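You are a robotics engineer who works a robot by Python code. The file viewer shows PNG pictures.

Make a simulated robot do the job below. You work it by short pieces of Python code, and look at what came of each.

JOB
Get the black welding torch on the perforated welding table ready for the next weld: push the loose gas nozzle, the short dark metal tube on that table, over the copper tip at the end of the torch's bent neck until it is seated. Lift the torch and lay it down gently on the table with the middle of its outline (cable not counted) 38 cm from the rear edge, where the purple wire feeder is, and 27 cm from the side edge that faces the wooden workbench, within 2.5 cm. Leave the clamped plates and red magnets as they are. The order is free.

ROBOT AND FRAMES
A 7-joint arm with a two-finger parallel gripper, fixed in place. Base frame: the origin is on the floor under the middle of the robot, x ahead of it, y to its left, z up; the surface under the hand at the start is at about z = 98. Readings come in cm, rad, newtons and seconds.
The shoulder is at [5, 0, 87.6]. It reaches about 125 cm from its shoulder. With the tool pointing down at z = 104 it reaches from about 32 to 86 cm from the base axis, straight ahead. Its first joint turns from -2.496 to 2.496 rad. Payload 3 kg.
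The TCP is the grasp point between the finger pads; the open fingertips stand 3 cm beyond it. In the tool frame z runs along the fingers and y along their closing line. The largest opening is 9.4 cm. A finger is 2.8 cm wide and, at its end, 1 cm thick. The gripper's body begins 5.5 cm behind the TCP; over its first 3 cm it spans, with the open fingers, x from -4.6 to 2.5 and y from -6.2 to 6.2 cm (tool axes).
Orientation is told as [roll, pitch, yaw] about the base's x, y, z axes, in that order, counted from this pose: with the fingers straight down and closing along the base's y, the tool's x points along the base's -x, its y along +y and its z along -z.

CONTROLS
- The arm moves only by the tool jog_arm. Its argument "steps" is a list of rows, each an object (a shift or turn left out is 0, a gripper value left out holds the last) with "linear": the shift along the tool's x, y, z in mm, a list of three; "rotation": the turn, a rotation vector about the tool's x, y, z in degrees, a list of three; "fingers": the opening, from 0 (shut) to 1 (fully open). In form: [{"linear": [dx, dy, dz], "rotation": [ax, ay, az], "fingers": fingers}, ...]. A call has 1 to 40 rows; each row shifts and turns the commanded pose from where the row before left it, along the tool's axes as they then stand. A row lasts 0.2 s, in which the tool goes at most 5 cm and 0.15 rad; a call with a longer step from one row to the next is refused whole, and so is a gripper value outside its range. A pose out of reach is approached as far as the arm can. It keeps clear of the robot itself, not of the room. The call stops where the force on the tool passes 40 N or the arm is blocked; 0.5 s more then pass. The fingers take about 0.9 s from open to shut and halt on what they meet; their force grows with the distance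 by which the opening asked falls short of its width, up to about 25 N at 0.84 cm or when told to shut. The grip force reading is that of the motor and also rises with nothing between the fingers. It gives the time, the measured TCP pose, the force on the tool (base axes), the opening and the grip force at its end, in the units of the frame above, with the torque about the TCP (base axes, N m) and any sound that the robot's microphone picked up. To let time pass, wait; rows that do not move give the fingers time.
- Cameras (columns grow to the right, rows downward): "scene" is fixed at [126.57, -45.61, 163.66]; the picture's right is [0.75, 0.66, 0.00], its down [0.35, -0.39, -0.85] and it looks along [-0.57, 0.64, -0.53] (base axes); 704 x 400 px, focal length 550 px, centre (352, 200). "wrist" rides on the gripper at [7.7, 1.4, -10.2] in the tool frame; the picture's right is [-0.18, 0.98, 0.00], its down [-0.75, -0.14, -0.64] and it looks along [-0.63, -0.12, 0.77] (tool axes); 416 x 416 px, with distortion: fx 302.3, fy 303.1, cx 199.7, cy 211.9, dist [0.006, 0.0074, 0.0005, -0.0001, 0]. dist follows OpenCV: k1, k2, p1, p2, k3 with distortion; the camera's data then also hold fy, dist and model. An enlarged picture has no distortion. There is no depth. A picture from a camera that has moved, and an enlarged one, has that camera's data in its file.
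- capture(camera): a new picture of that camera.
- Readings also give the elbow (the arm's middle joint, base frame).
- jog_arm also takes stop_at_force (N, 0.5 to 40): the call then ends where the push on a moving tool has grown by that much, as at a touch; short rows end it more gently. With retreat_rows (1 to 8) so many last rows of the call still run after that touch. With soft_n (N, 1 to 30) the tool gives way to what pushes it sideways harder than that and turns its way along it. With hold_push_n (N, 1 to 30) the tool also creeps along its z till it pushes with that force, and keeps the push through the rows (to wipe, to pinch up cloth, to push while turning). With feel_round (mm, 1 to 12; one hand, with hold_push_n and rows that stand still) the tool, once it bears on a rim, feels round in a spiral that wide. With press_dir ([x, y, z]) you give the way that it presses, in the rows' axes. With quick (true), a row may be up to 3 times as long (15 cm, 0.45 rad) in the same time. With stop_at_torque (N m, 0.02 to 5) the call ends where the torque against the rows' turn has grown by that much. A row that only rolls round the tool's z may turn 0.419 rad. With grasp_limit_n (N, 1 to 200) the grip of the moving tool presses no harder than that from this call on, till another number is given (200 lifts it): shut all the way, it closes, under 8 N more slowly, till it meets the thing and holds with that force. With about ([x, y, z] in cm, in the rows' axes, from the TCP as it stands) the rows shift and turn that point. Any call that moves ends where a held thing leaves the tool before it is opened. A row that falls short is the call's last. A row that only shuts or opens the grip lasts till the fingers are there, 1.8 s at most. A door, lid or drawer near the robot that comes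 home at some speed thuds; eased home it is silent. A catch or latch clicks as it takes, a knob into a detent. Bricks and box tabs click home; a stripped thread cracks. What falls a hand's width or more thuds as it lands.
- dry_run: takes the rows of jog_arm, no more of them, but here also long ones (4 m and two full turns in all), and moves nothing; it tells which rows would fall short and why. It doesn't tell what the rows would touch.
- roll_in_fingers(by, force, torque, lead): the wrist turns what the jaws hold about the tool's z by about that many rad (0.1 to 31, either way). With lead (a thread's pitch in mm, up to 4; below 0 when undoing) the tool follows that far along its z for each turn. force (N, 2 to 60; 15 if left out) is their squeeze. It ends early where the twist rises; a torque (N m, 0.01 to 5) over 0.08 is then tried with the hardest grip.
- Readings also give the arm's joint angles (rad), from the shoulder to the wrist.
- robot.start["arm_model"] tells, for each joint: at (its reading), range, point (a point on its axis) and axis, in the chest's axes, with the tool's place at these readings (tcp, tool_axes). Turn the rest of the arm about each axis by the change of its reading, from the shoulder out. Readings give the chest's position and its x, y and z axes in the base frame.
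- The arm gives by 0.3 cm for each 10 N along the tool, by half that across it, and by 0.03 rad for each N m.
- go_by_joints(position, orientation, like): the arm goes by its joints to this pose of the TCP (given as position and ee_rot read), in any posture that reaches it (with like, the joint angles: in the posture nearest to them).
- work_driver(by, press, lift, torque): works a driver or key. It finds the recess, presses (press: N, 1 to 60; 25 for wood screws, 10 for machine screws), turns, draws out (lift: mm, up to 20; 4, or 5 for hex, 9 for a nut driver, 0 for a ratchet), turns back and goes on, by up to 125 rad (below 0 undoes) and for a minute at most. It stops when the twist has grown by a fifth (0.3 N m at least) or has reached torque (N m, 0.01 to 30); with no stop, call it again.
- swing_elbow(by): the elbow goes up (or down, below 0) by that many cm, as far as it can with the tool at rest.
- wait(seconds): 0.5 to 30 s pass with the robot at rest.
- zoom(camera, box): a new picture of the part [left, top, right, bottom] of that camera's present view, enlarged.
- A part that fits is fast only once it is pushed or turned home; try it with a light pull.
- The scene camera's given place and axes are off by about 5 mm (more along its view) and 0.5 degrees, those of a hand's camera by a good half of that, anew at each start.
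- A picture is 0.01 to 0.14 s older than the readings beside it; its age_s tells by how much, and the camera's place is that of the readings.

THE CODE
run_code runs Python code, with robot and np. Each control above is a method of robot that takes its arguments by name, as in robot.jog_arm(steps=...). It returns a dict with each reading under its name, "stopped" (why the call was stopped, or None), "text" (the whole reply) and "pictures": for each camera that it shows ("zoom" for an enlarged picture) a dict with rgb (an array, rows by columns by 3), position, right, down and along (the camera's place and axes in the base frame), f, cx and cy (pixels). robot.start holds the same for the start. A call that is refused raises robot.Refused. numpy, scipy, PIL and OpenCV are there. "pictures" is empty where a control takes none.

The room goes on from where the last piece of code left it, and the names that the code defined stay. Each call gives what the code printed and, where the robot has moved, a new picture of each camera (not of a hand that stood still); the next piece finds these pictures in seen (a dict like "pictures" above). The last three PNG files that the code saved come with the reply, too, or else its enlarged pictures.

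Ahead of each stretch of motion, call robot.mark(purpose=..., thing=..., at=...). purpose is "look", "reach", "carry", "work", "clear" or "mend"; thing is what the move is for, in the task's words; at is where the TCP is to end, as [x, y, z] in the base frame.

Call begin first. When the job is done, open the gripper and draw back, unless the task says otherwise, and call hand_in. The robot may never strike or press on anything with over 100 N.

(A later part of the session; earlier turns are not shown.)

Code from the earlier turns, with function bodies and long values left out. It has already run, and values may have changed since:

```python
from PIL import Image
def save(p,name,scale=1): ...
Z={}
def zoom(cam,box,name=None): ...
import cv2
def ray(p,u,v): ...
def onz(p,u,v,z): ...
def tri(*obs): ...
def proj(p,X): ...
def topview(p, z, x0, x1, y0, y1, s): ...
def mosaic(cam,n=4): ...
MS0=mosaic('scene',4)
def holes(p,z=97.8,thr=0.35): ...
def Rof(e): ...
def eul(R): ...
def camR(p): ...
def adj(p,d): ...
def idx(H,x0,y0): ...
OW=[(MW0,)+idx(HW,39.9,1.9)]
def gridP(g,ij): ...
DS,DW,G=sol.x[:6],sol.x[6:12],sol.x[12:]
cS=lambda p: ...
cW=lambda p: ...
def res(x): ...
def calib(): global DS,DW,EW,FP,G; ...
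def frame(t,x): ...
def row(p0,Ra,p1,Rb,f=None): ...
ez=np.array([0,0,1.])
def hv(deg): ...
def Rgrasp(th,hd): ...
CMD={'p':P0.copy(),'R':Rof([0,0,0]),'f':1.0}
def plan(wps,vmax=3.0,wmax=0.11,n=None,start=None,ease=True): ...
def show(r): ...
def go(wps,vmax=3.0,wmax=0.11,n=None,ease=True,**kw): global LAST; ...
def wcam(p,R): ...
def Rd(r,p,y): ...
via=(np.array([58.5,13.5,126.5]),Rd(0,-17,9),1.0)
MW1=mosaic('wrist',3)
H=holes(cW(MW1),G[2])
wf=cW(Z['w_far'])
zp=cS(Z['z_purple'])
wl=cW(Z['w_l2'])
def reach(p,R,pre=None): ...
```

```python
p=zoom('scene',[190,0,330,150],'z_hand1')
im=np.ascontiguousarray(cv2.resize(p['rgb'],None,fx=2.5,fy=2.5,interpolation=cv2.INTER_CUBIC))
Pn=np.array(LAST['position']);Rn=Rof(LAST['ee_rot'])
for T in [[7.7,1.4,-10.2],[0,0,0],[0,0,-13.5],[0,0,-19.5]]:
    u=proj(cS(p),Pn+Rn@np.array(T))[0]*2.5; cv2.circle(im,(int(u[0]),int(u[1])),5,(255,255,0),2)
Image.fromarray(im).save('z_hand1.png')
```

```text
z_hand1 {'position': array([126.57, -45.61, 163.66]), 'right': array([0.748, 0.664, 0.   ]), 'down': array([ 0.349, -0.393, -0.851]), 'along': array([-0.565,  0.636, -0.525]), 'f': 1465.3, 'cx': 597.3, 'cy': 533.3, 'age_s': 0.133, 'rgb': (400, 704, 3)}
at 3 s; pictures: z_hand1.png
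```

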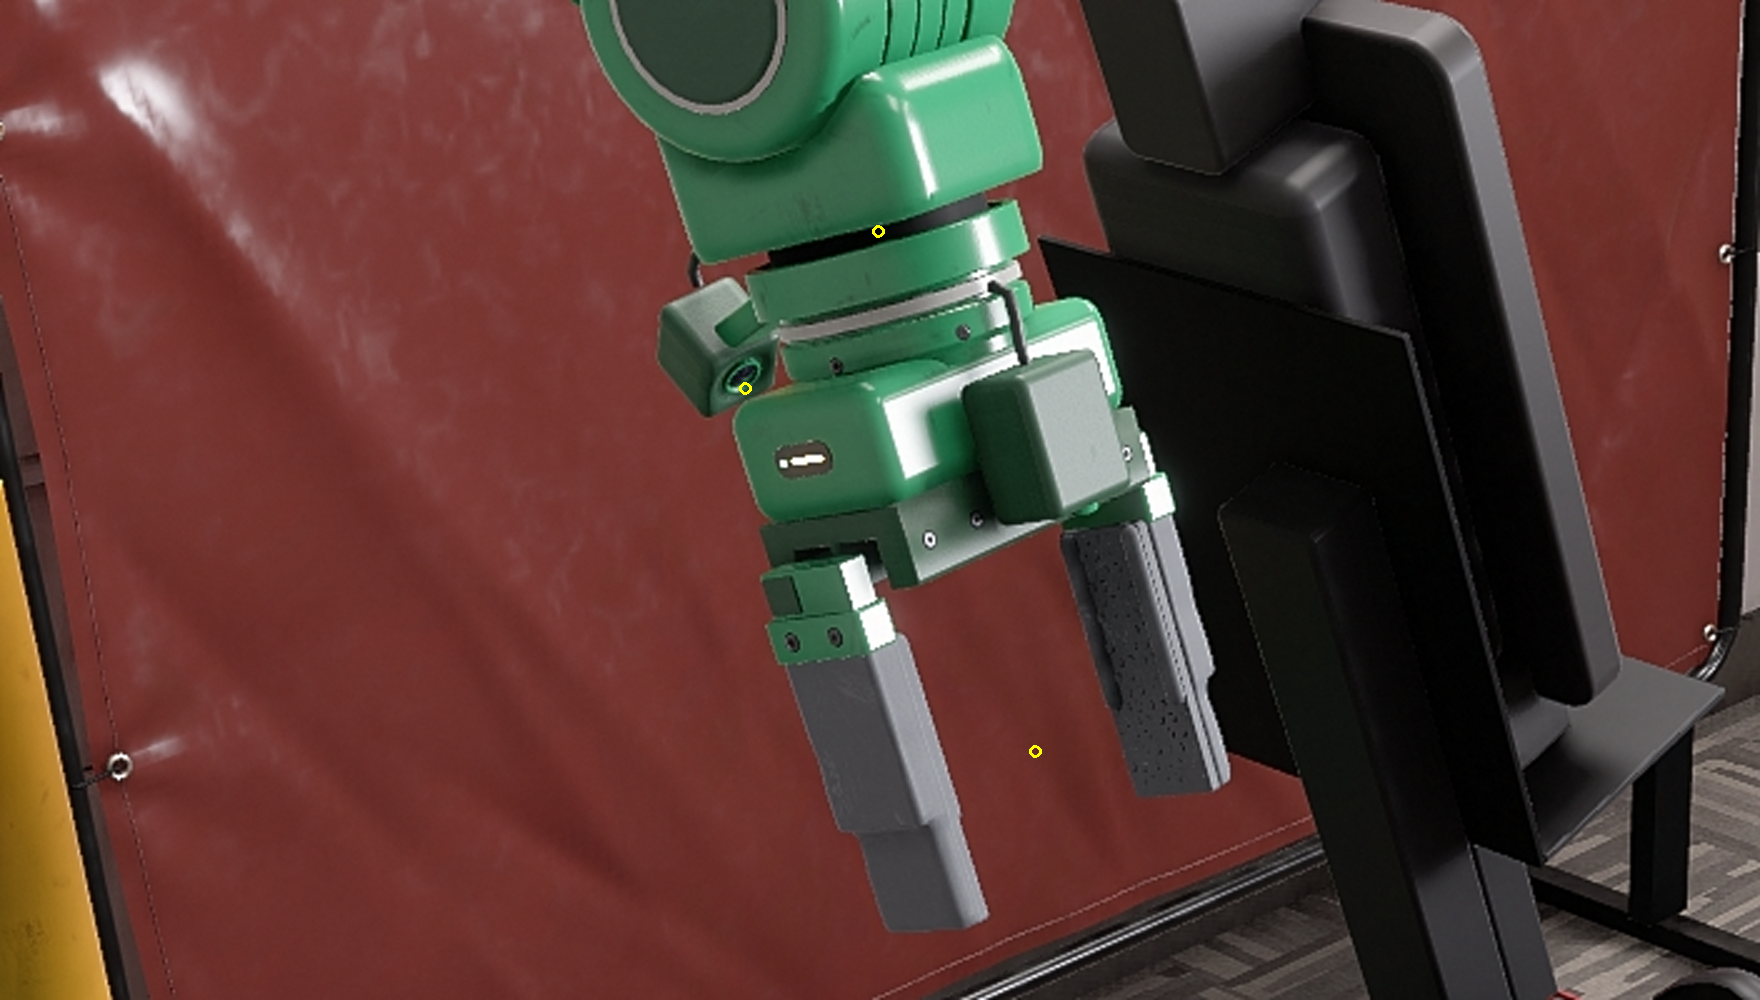

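```python
W1=adj(cW(MW1),EW[1]); sb=cS(Z['z_blk'])
for nm,s_,w_ in [('A',(338,488),(434,366)),('B',(1135,782),(531,548)),('C',(610,364),(560,389)),('D',(1250,626),(601,536)),('blk',(650,298),(573,392)),('box',(992,325),(659,424)),('box2',(1303,272),(748,459))]:
    print(nm,tri((sb,s_[0]/2,s_[1]/2),(W1,*w_)),onz(W1,*w_,102.22))
Image.fromarray(topview(W1,102.22,64,94,2,34,30)).save('top1.png')
Image.fromarray(topview(cS(MS0),100.2,64,94,2,34,30)).save('top2.png')
for tilt in (36,38,40):
    for z in (101.9,105,107):
        print(tilt,z,reach([101.6,10.3,z],Rd(0,-tilt,10.8),[(np.array([79.5,10.5,101.9]),Rd(0,-tilt,10.8))])[:120])
```

```text
A (array([ 74.8  ,   7.166, 102.257]), [0.020448984060415967, 0.020448984060425966]) [ 74.816   7.144 102.22 ]
B (array([ 87.754,  10.225, 102.19 ]), [0.03575681779543391, 0.03575681779543637]) [ 87.752  10.255 102.22 ]
C (array([ 76.085,  12.32 , 102.466]), [0.2699692054795988, 0.2699692054795975]) [ 76.517  12.532 102.22 ]
D (array([ 86.98 ,  14.088, 102.225]), [0.09284217869088372, 0.09284217869088064]) [ 87.08   14.161 102.22 ]
blk (array([ 75.942,  13.09 , 103.089]), [0.02255004081685496, 0.022550040816844478]) [ 76.737  13.109 102.22 ]
box (array([ 79.409,  17.216, 101.895]), [0.09501454711341159, 0.09501454711342096]) [ 79.013  17.095 102.22 ]
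box2 (array([ 82.202,  21.796, 101.813]), [0.0334631125177085, 0.033463112517703675]) [ 81.742  21.656 102.22 ]
36 101.9 every row is in reach
36 105 every row is in reach
36 107 every row is in reach
38 101.9 every row is in reach
38 105 every row is in reach
38 107 every row is in reach
40 101.9 every row is in reach
40 105 every row is in reach
40 107 every row is in reach
at 3 s; pictures: scene, wrist, top1.png, top2.png
```

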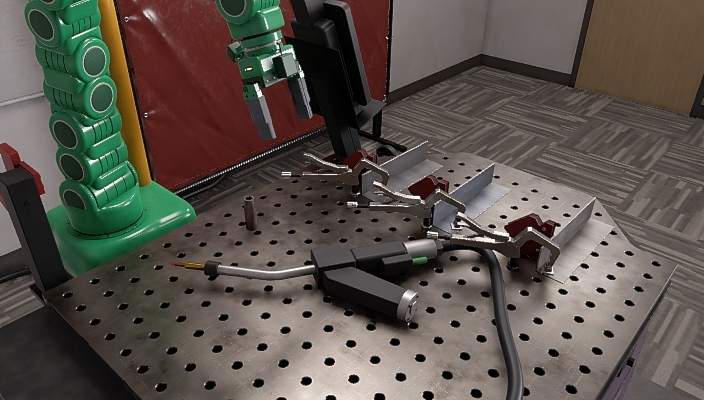

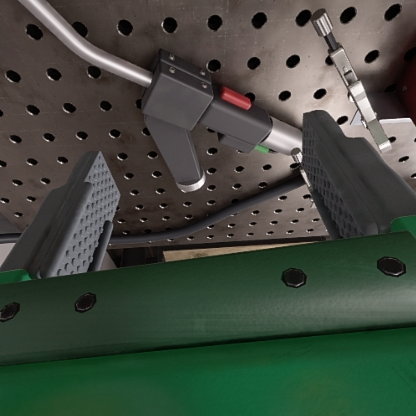

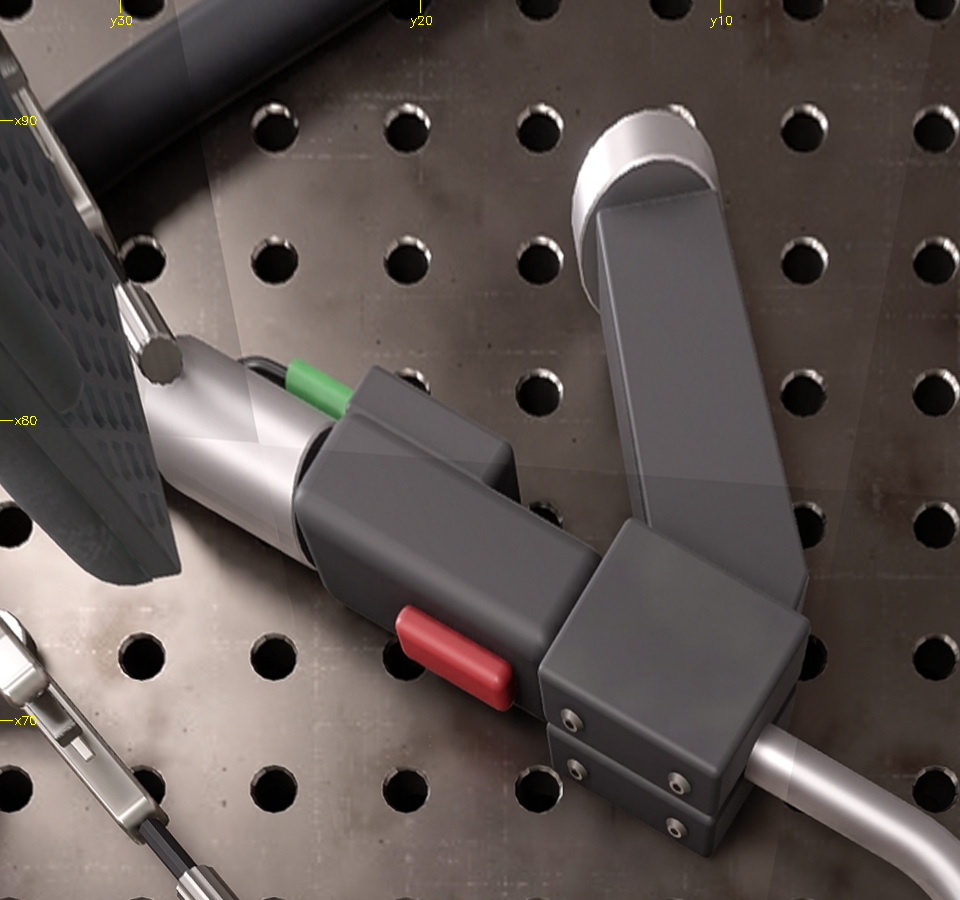

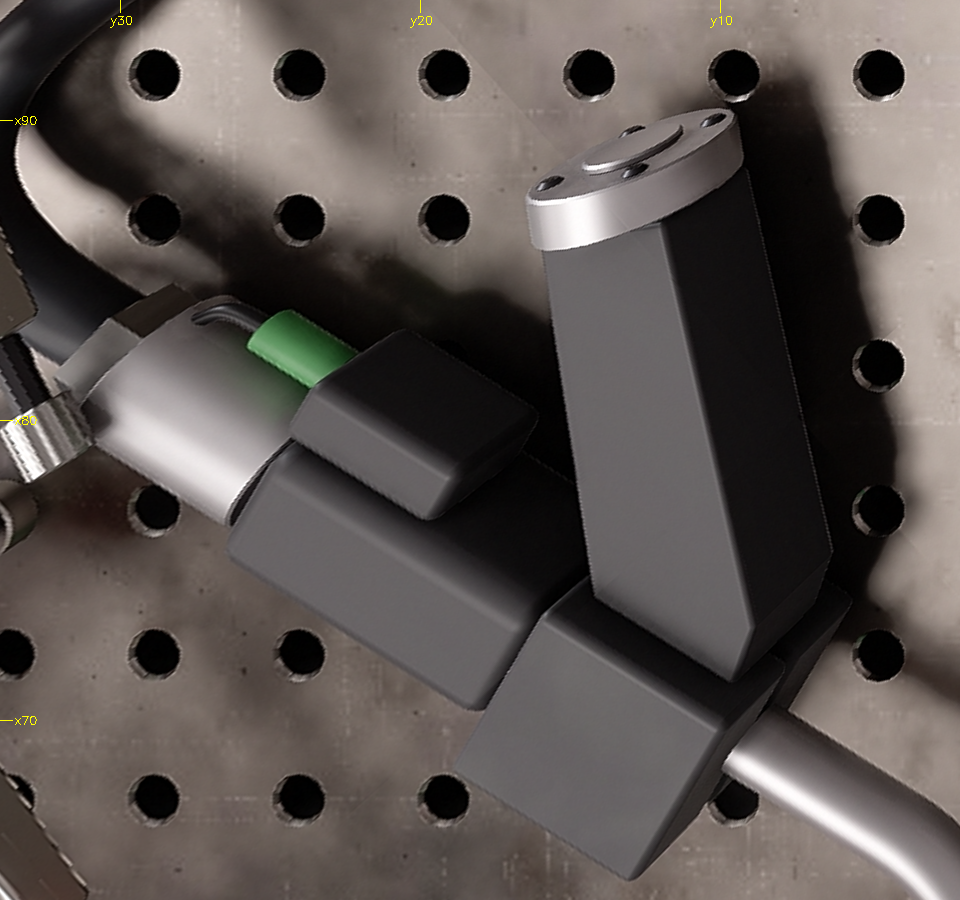

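```python
RG=Rd(0,-35,11.3); PG=np.array([79.4,10.54,102.1])
eh=hv(11.3)
for z in (102,107.5): print(reach([101.5,10.4,z],RG,[(PG,RG)])[:150])
robot.mark(purpose='reach',thing='welding torch',at=[float(v) for v in PG])
r=go([(PG-2.5*eh+6*ez,RG,0.64)],vmax=3.5)
MW2=mosaic('wrist',3); save(MW2,'MW2.png')
zoom('scene',[260,150,470,330],'z_a'); save(Z['z_a'],'z_a.png',2)
```

```text
every row is in reach
every row is in reach
11 rows; aim [ 76.948  10.05  108.1  ] [ 0.    -0.611  0.197]
time: 5.3
position: [76.83, 9.9, 107.94]
ee_rot: [0.001, -0.611, 0.197]
contact_force: [0.0, 0.1, 0.9]
wrist_torque: [0.02, -0.01, 0.03]
opening: 6.05
gripper_force: 0.0
joint angles: [-0.211, 0.145, 0.093, 0.405, -0.22, 0.161, 0.045]
elbow: [40.89, 2.42, 141.27]
joints allow a turn about the tool's z of: [3.665, -3.491]
chest position: [0.06, -0.07, 96.37]
chest axes: [[1.0, -0.0004, -0.0001], [0.0004, 1.0, 0.0], [0.0001, 0.0, 1.0]]
z_a {'position': array([126.57, -45.61, 163.66]), 'right': array([0.748, 0.664, 0.   ]), 'down': array([ 0.349, -0.393, -0.851]), 'along': array([-0.565,  0.636, -0.525]), 'f': 1221.1, 'cx': 323.1, 'cy': 111.1, 'age_s': 0.134, 'rgb': (400, 704, 3)}
at 5 s; pictures: scene, wrist, MW2.png, z_a.png
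```

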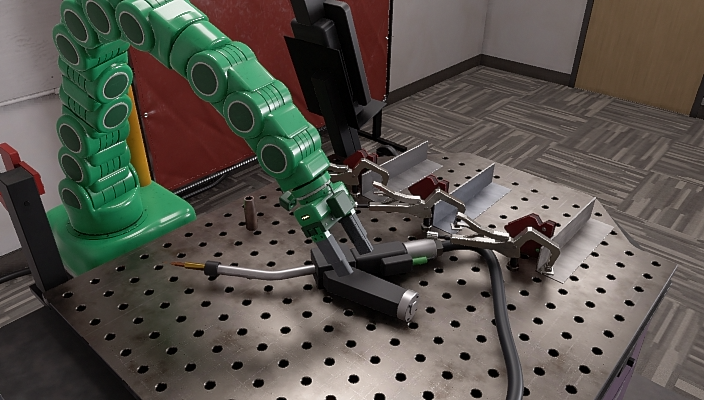

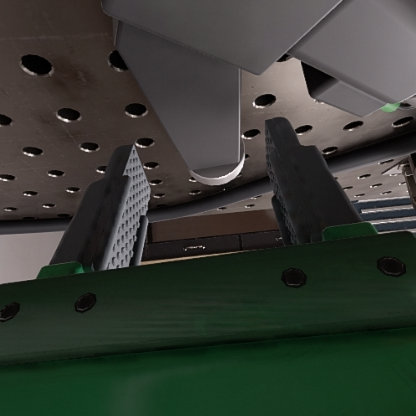

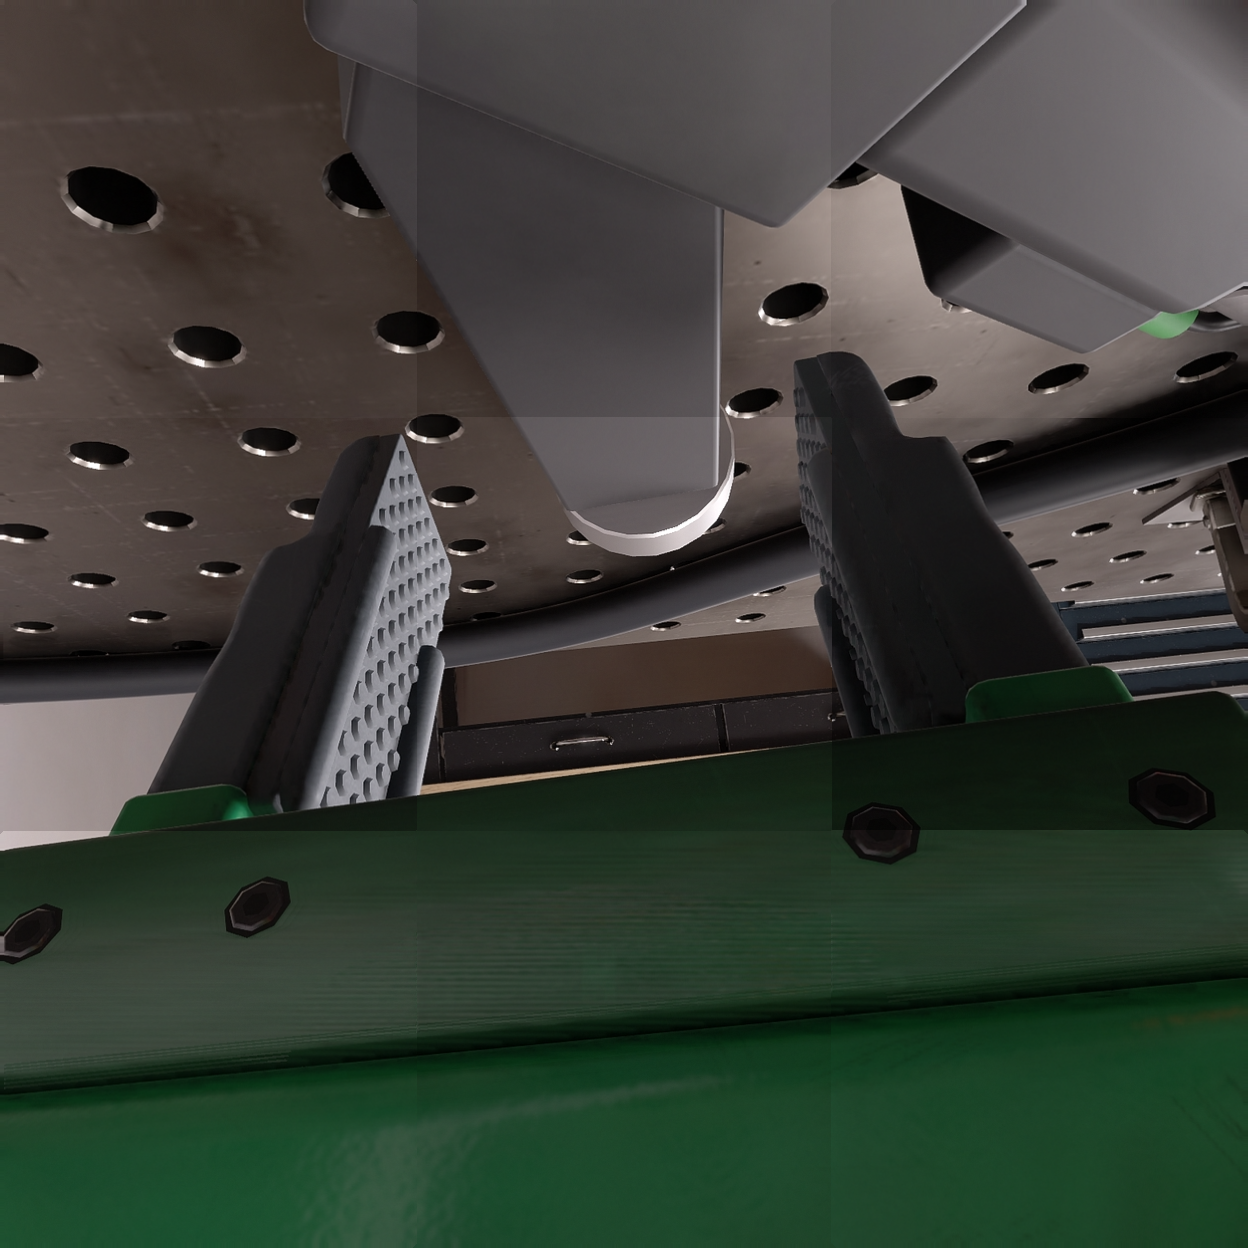

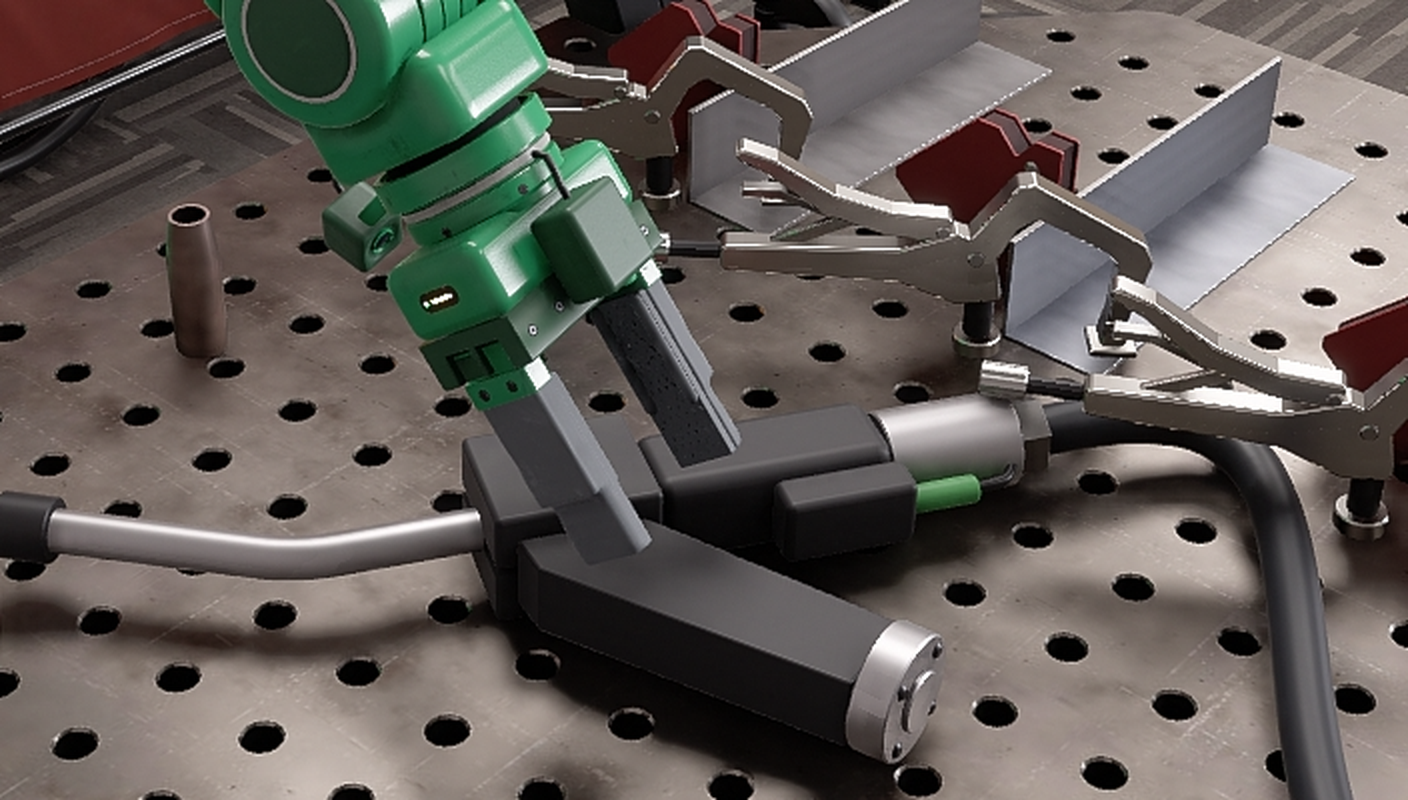

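```python
W2=cW(MW2)
L=np.array([onz(W2,*uv,102.15) for uv in [(344,135),(567,511)]]); Rr=np.array([onz(W2,*uv,102.15) for uv in [(723,210),(719,485)]])
print(L,Rr,onz(W2,778,225,103.0))
nh=hv(101.3)
def off(E): 
    s=(E-PG)@eh; o=(E-PG)@nh; return np.interp(0.8,s,o)
print('sides',off(L),off(Rr))
def sync(): CMD.update(p=np.array(LAST['position']),R=Rof(LAST['ee_rot']))
if abs(off(L)+off(Rr))/2<0.25:
    sync()
    r=go([(PG-0.2*eh+1.5*ez,RG,0.64),(PG,RG,0.64)],vmax=1.6)
    if not r['stopped'] and np.linalg.norm(r['contact_force'])<4:
        r=robot.jog_arm(steps=[{'fingers':0.0}]); LAST=r; CMD['f']=0.0; show(r)
zoom('scene',[260,180,470,330],'z_a'); save(Z['z_a'],'z_a.png',2)
```

```text
[[ 74.96    6.951 102.15 ]
 [ 87.981  10.022 102.15 ]] [[ 76.817  12.4   102.15 ]
 [ 87.135  14.1   102.15 ]] [ 76.198  12.992 103.   ]
sides -2.4479405565826022 2.2291280747015243
8 rows; aim [ 79.4   10.54 102.1 ] [ 0.    -0.611  0.197]
time: 7.4
position: [79.38, 10.65, 102.03]
ee_rot: [0.0, -0.614, 0.198]
contact_force: [-0.8, 0.3, 0.0]
wrist_torque: [0.04, 0.01, 0.0]
opening: 6.05
gripper_force: 0.0
joint angles: [-0.209, 0.182, 0.089, 0.403, -0.215, 0.124, 0.047]
elbow: [44.87, 3.56, 137.68]
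joints allow a turn about the tool's z of: [3.665, -3.491]
chest position: [0.06, -0.07, 96.37]
chest axes: [[1.0, -0.0004, -0.0001], [0.0004, 1.0, 0.0], [0.0001, 0.0, 1.0]]
time: 8.3
position: [79.4, 10.63, 102.03]
ee_rot: [-0.001, -0.61, 0.197]
contact_force: [1.4, -4.2, 0.3]
mean force: [1.22, -2.03, 0.78]
wrist_torque: [-0.03, 0.05, 0.05]
opening: 5.32
gripper_force: 25.2
joint angles: [-0.208, 0.182, 0.087, 0.403, -0.215, 0.124, 0.049]
elbow: [44.87, 3.56, 137.68]
joints allow a turn about the tool's z of: [3.665, -3.491]
chest position: [0.06, -0.07, 96.37]
chest axes: [[1.0, -0.0004, -0.0001], [0.0004, 1.0, 0.0], [0.0001, 0.0, 1.0]]
z_a {'position': array([126.57, -45.61, 163.66]), 'right': array([0.748, 0.664, 0.   ]), 'down': array([ 0.349, -0.393, -0.851]), 'along': array([-0.565,  0.636, -0.525]), 'f': 1465.3, 'cx': 317.3, 'cy': 53.3, 'age_s': 0.125, 'rgb': (400, 704, 3)}
at 8 s; pictures: scene, wrist, z_a.png
```

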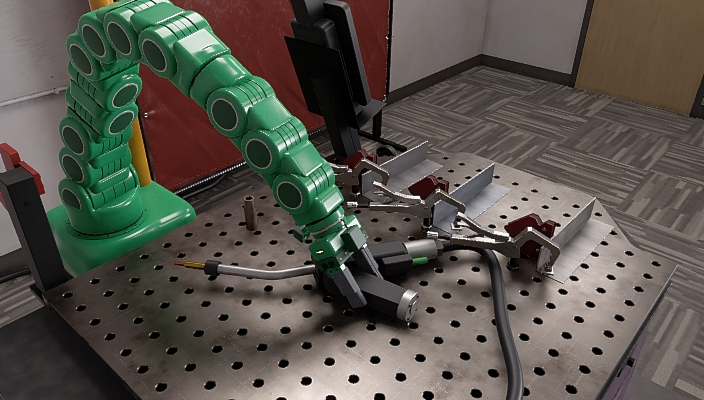

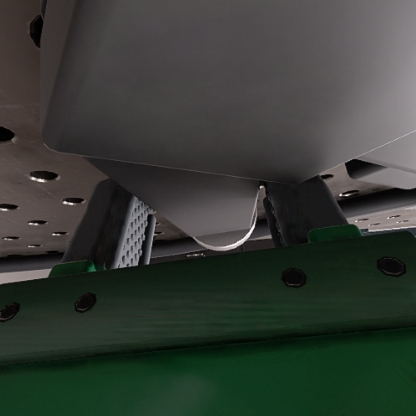

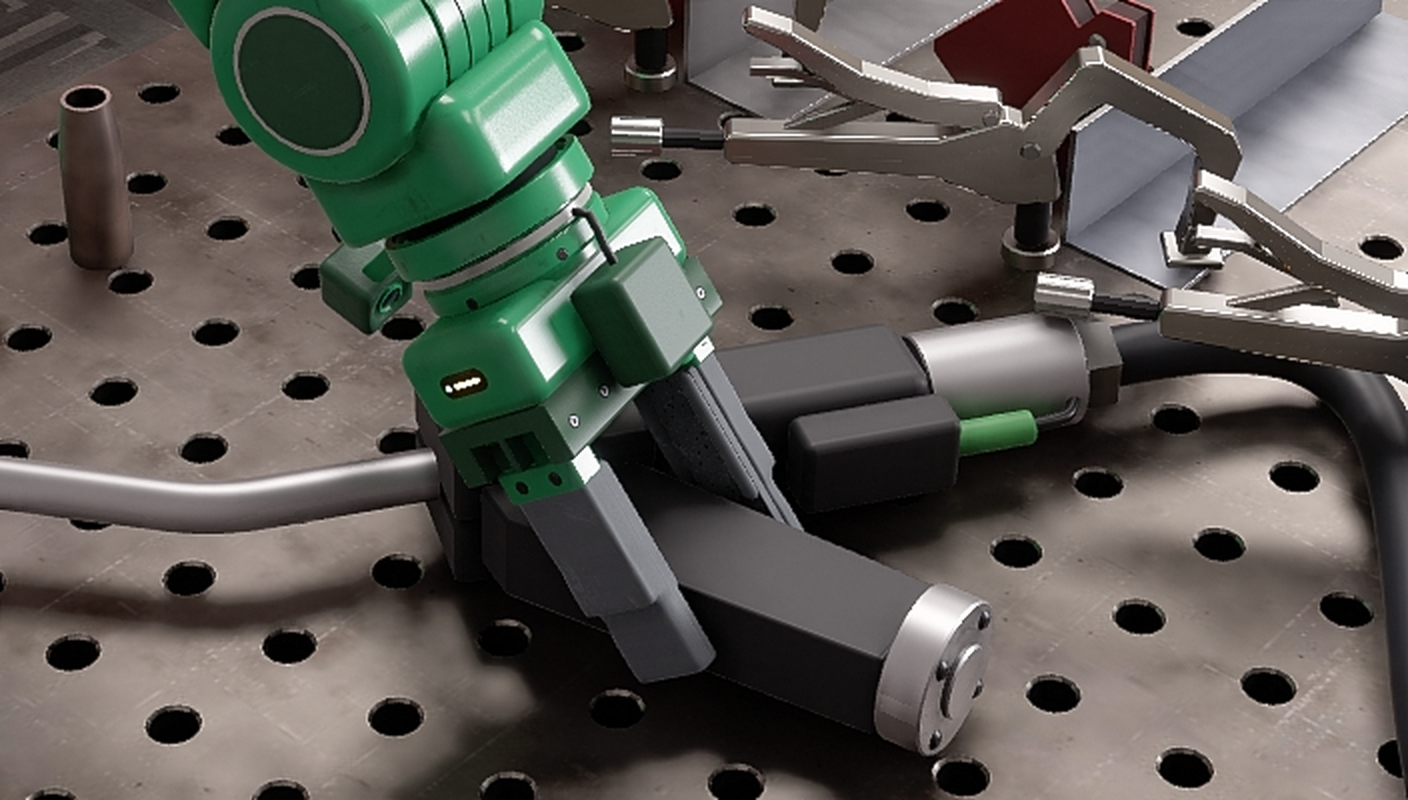

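```python
zoom('scene',[325,255,405,315],'z_a'); save(Z['z_a'],'z_a.png',2)
def bright(p,name,scale=2,g=0.55):
    im=(255*(np.asarray(p['rgb'])/255.)**g).astype(np.uint8); save({'rgb':im},name,scale)
bright(Z['z_a'],'z_a.png')
bright(zoom('wrist',[95,165,185,255]),'w_a.png')
bright(zoom('wrist',[230,160,320,250]),'w_b.png')
```

```text
z_a {'position': array([126.57, -45.61, 163.66]), 'right': array([0.748, 0.664, 0.   ]), 'down': array([ 0.349, -0.393, -0.851]), 'along': array([-0.565,  0.636, -0.525]), 'f': 3663.3, 'cx': 265.3, 'cy': -366.7, 'age_s': 0.125, 'rgb': (400, 704, 3)}
None {'position': array([ 67.28,   9.8 , 106.09]), 'right': array([-0.044,  0.993,  0.106]), 'down': array([ 0.272, -0.09 ,  0.958]), 'along': array([ 0.961,  0.071, -0.266]), 'f': 1398.1, 'cx': 483.7, 'cy': 216.8, 'age_s': 0.11, 'rgb': (416, 416, 3)}
None {'position': array([ 67.28,   9.8 , 106.09]), 'right': array([-0.044,  0.993,  0.106]), 'down': array([ 0.272, -0.09 ,  0.958]), 'along': array([ 0.961,  0.071, -0.266]), 'f': 1398.1, 'cx': -140.0, 'cy': 239.7, 'age_s': 0.11, 'rgb': (416, 416, 3)}
at 8 s; pictures: z_a.png, w_a.png, w_b.png
```

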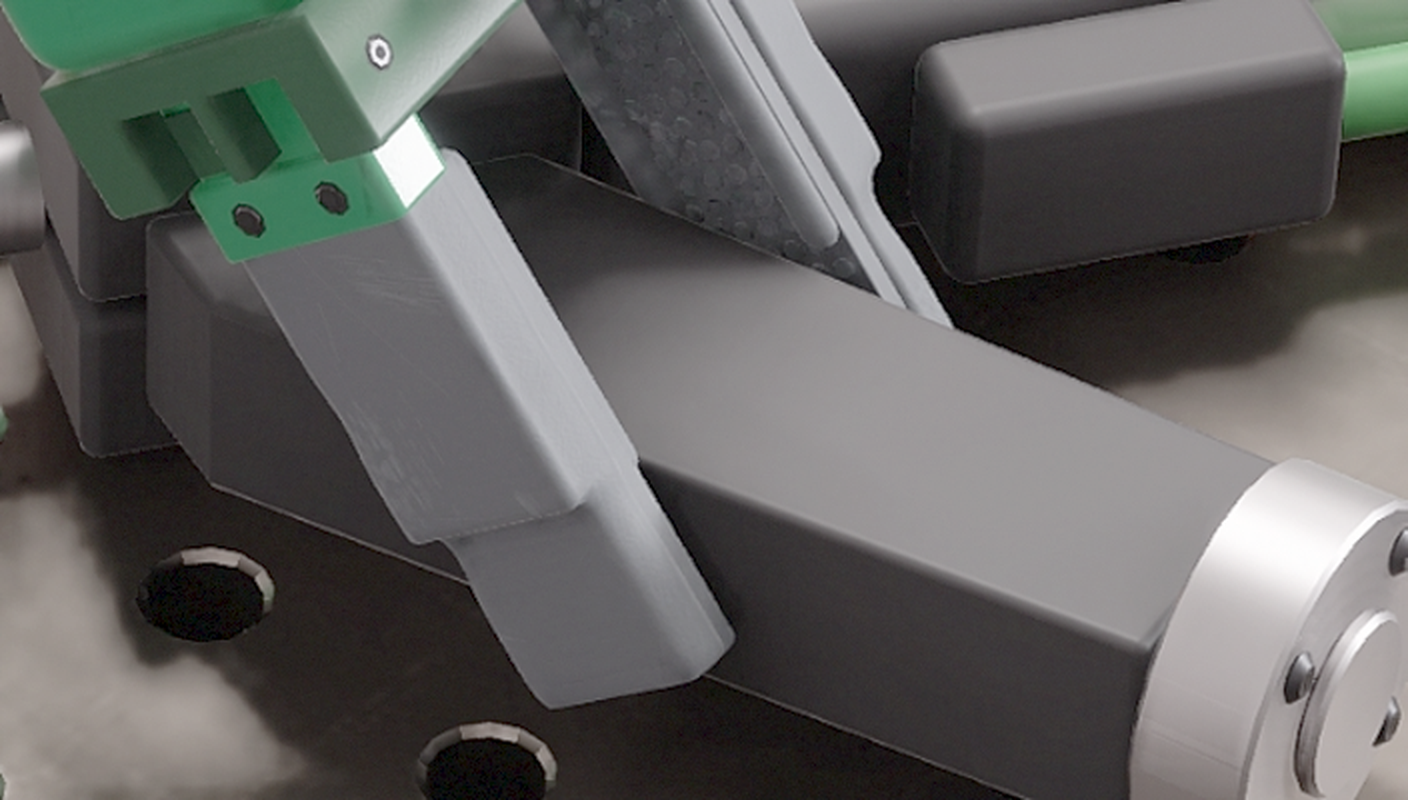

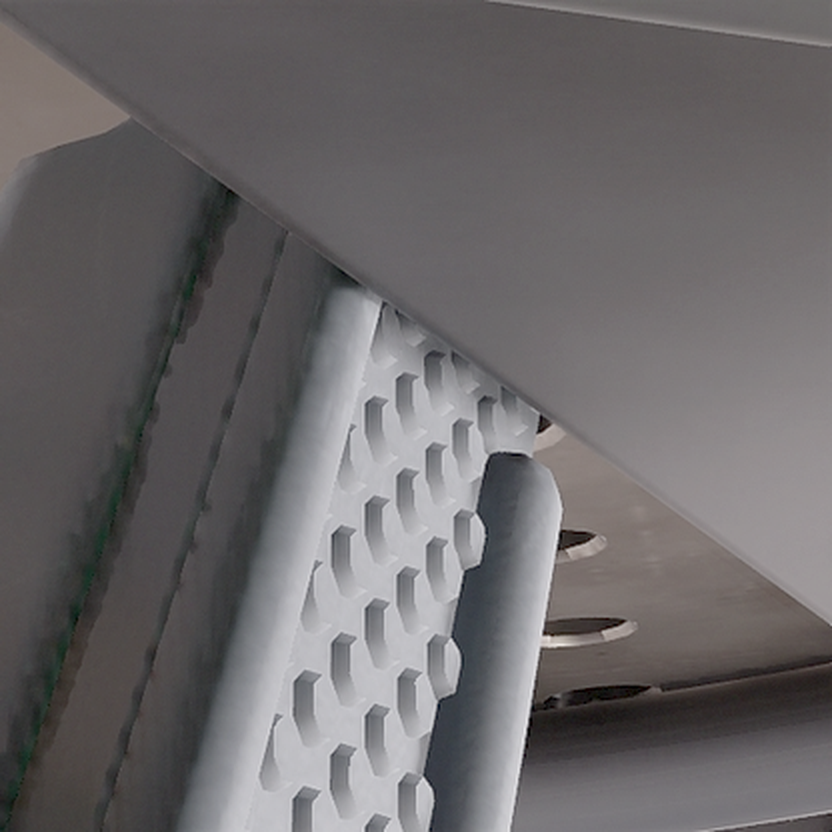

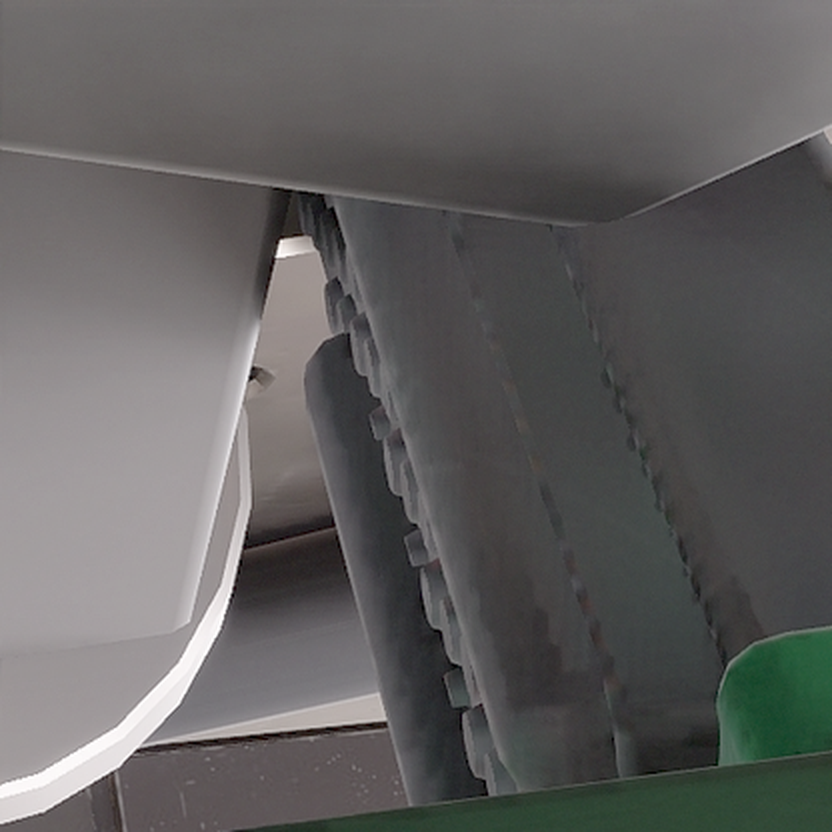

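```python
Wg=robot.capture(camera='wrist')['pictures']['wrist']
sync(); PG=CMD['p'].copy(); nn=np.array([0.5,-0.866,0])
PT=PG+np.array([22.0,-0.15,0])
robot.mark(purpose='carry',thing='welding torch',at=[float(v) for v in PT])
r=go([(PG+0.5*nn+0.25*ez,RG,0),(PG+3.5*nn+0.45*ez,RG,0),(PG+5.8*nn+[0.5,0,0]+2.0*ez,RG,0)],vmax=0.8)
zoom('scene',[160,190,560,400],'z_a'); save(Z['z_a'],'z_a.png',2)
```

```text
12 rows; aim [ 82.8     5.607 104.03 ] [ 0.    -0.611  0.197]
time: 11.0
position: [82.99, 5.57, 104.03]
ee_rot: [-0.016, -0.615, 0.218]
contact_force: [-0.6, 2.8, -15.7]
wrist_torque: [-0.35, -0.28, 0.48]
opening: 5.33
gripper_force: 25.1
joint angles: [-0.209, 0.197, 0.159, 0.358, -0.257, 0.166, -0.079]
elbow: [46.14, -0.69, 137.18]
joints allow a turn about the tool's z of: [3.491, -3.142]
chest position: [0.07, -0.06, 96.37]
chest axes: [[1.0, -0.0004, -0.0003], [0.0004, 1.0, -0.0001], [0.0003, 0.0001, 1.0]]
z_a {'position': array([126.57, -45.61, 163.66]), 'right': array([0.748, 0.664, 0.   ]), 'down': array([ 0.349, -0.393, -0.851]), 'along': array([-0.565,  0.636, -0.525]), 'f': 967.1, 'cx': 337.9, 'cy': 48.0, 'age_s': 0.132, 'rgb': (400, 704, 3)}
at 11 s; pictures: scene, wrist, z_a.png
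```

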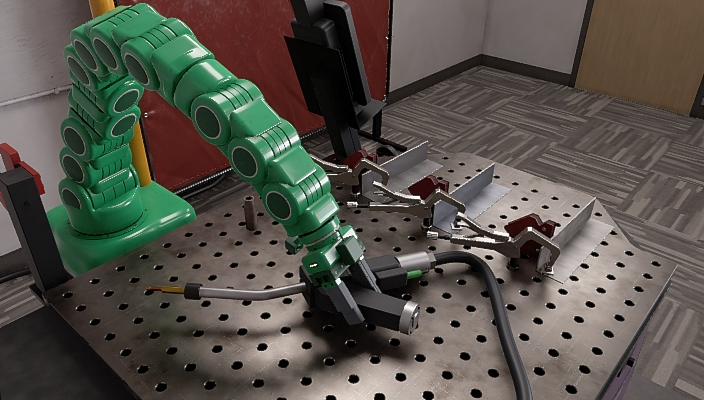

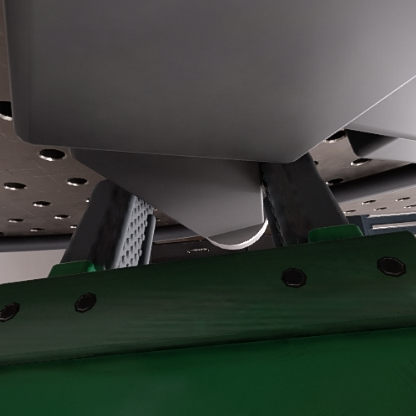

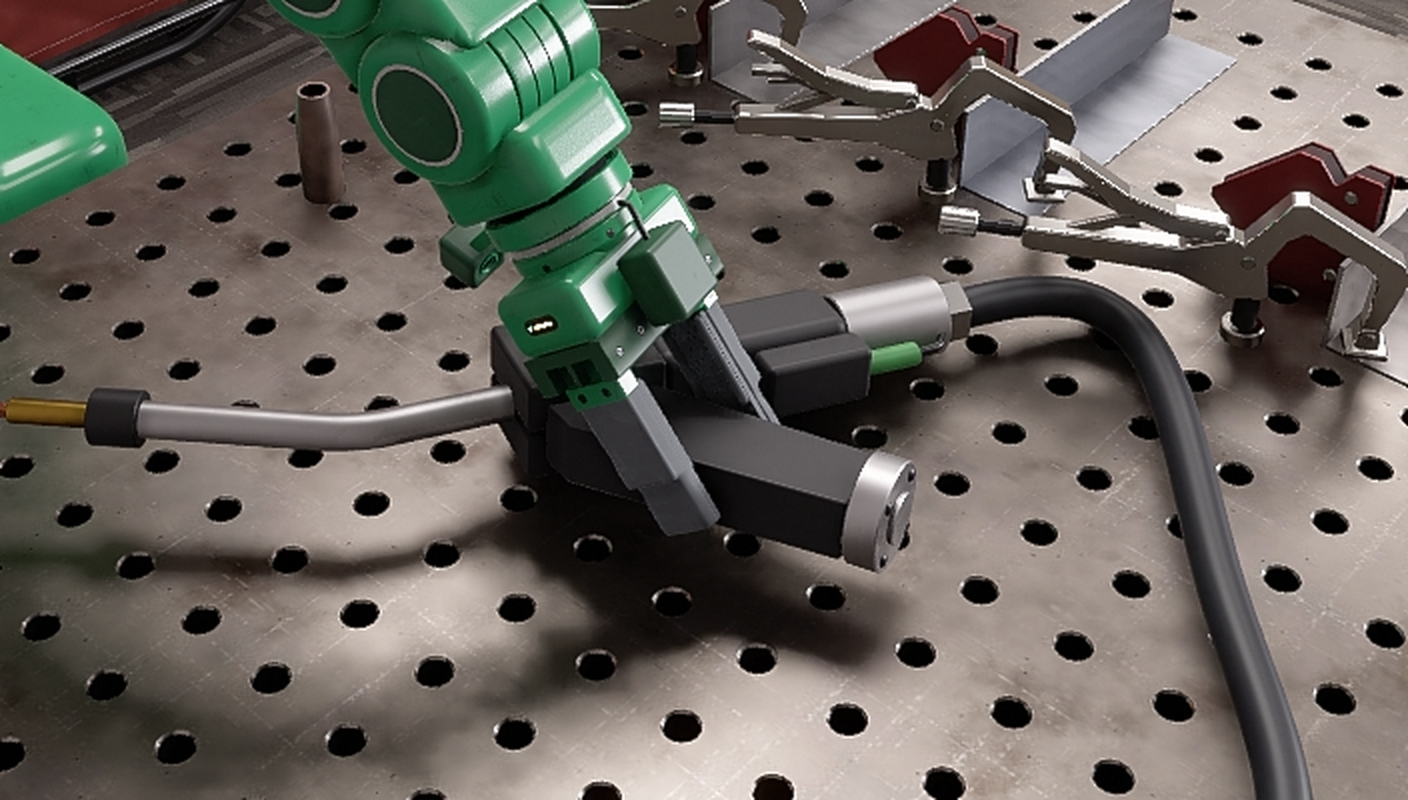

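```python
MS1=mosaic('scene',4)
def crop(M,box,name,scale=1.0,g=0.75):
    l,t,r_,b=box; q=dict(M); im=M['rgb'][t:b,l:r_]
    im=cv2.resize(im,None,fx=scale,fy=scale,interpolation=cv2.INTER_CUBIC)
    q.update(rgb=(255*(im/255.)**g).astype(np.uint8),f=M['f']*scale,cx=(M['cx']-l)*scale,cy=(M['cy']-t)*scale)
    Z[name]=q; save(q,name+'.png'); return q
crop(MS0,(560,860,2060,1420),'c0'); crop(MS1,(560,860,2060,1420),'c1')
Wl=robot.capture(camera='wrist')['pictures']['wrist']
save({'rgb':np.hstack([Wg['rgb'],Wl['rgb']])},'ww.png',2)
```

```text
at 11 s; pictures: c0.png, c1.png, ww.png
```

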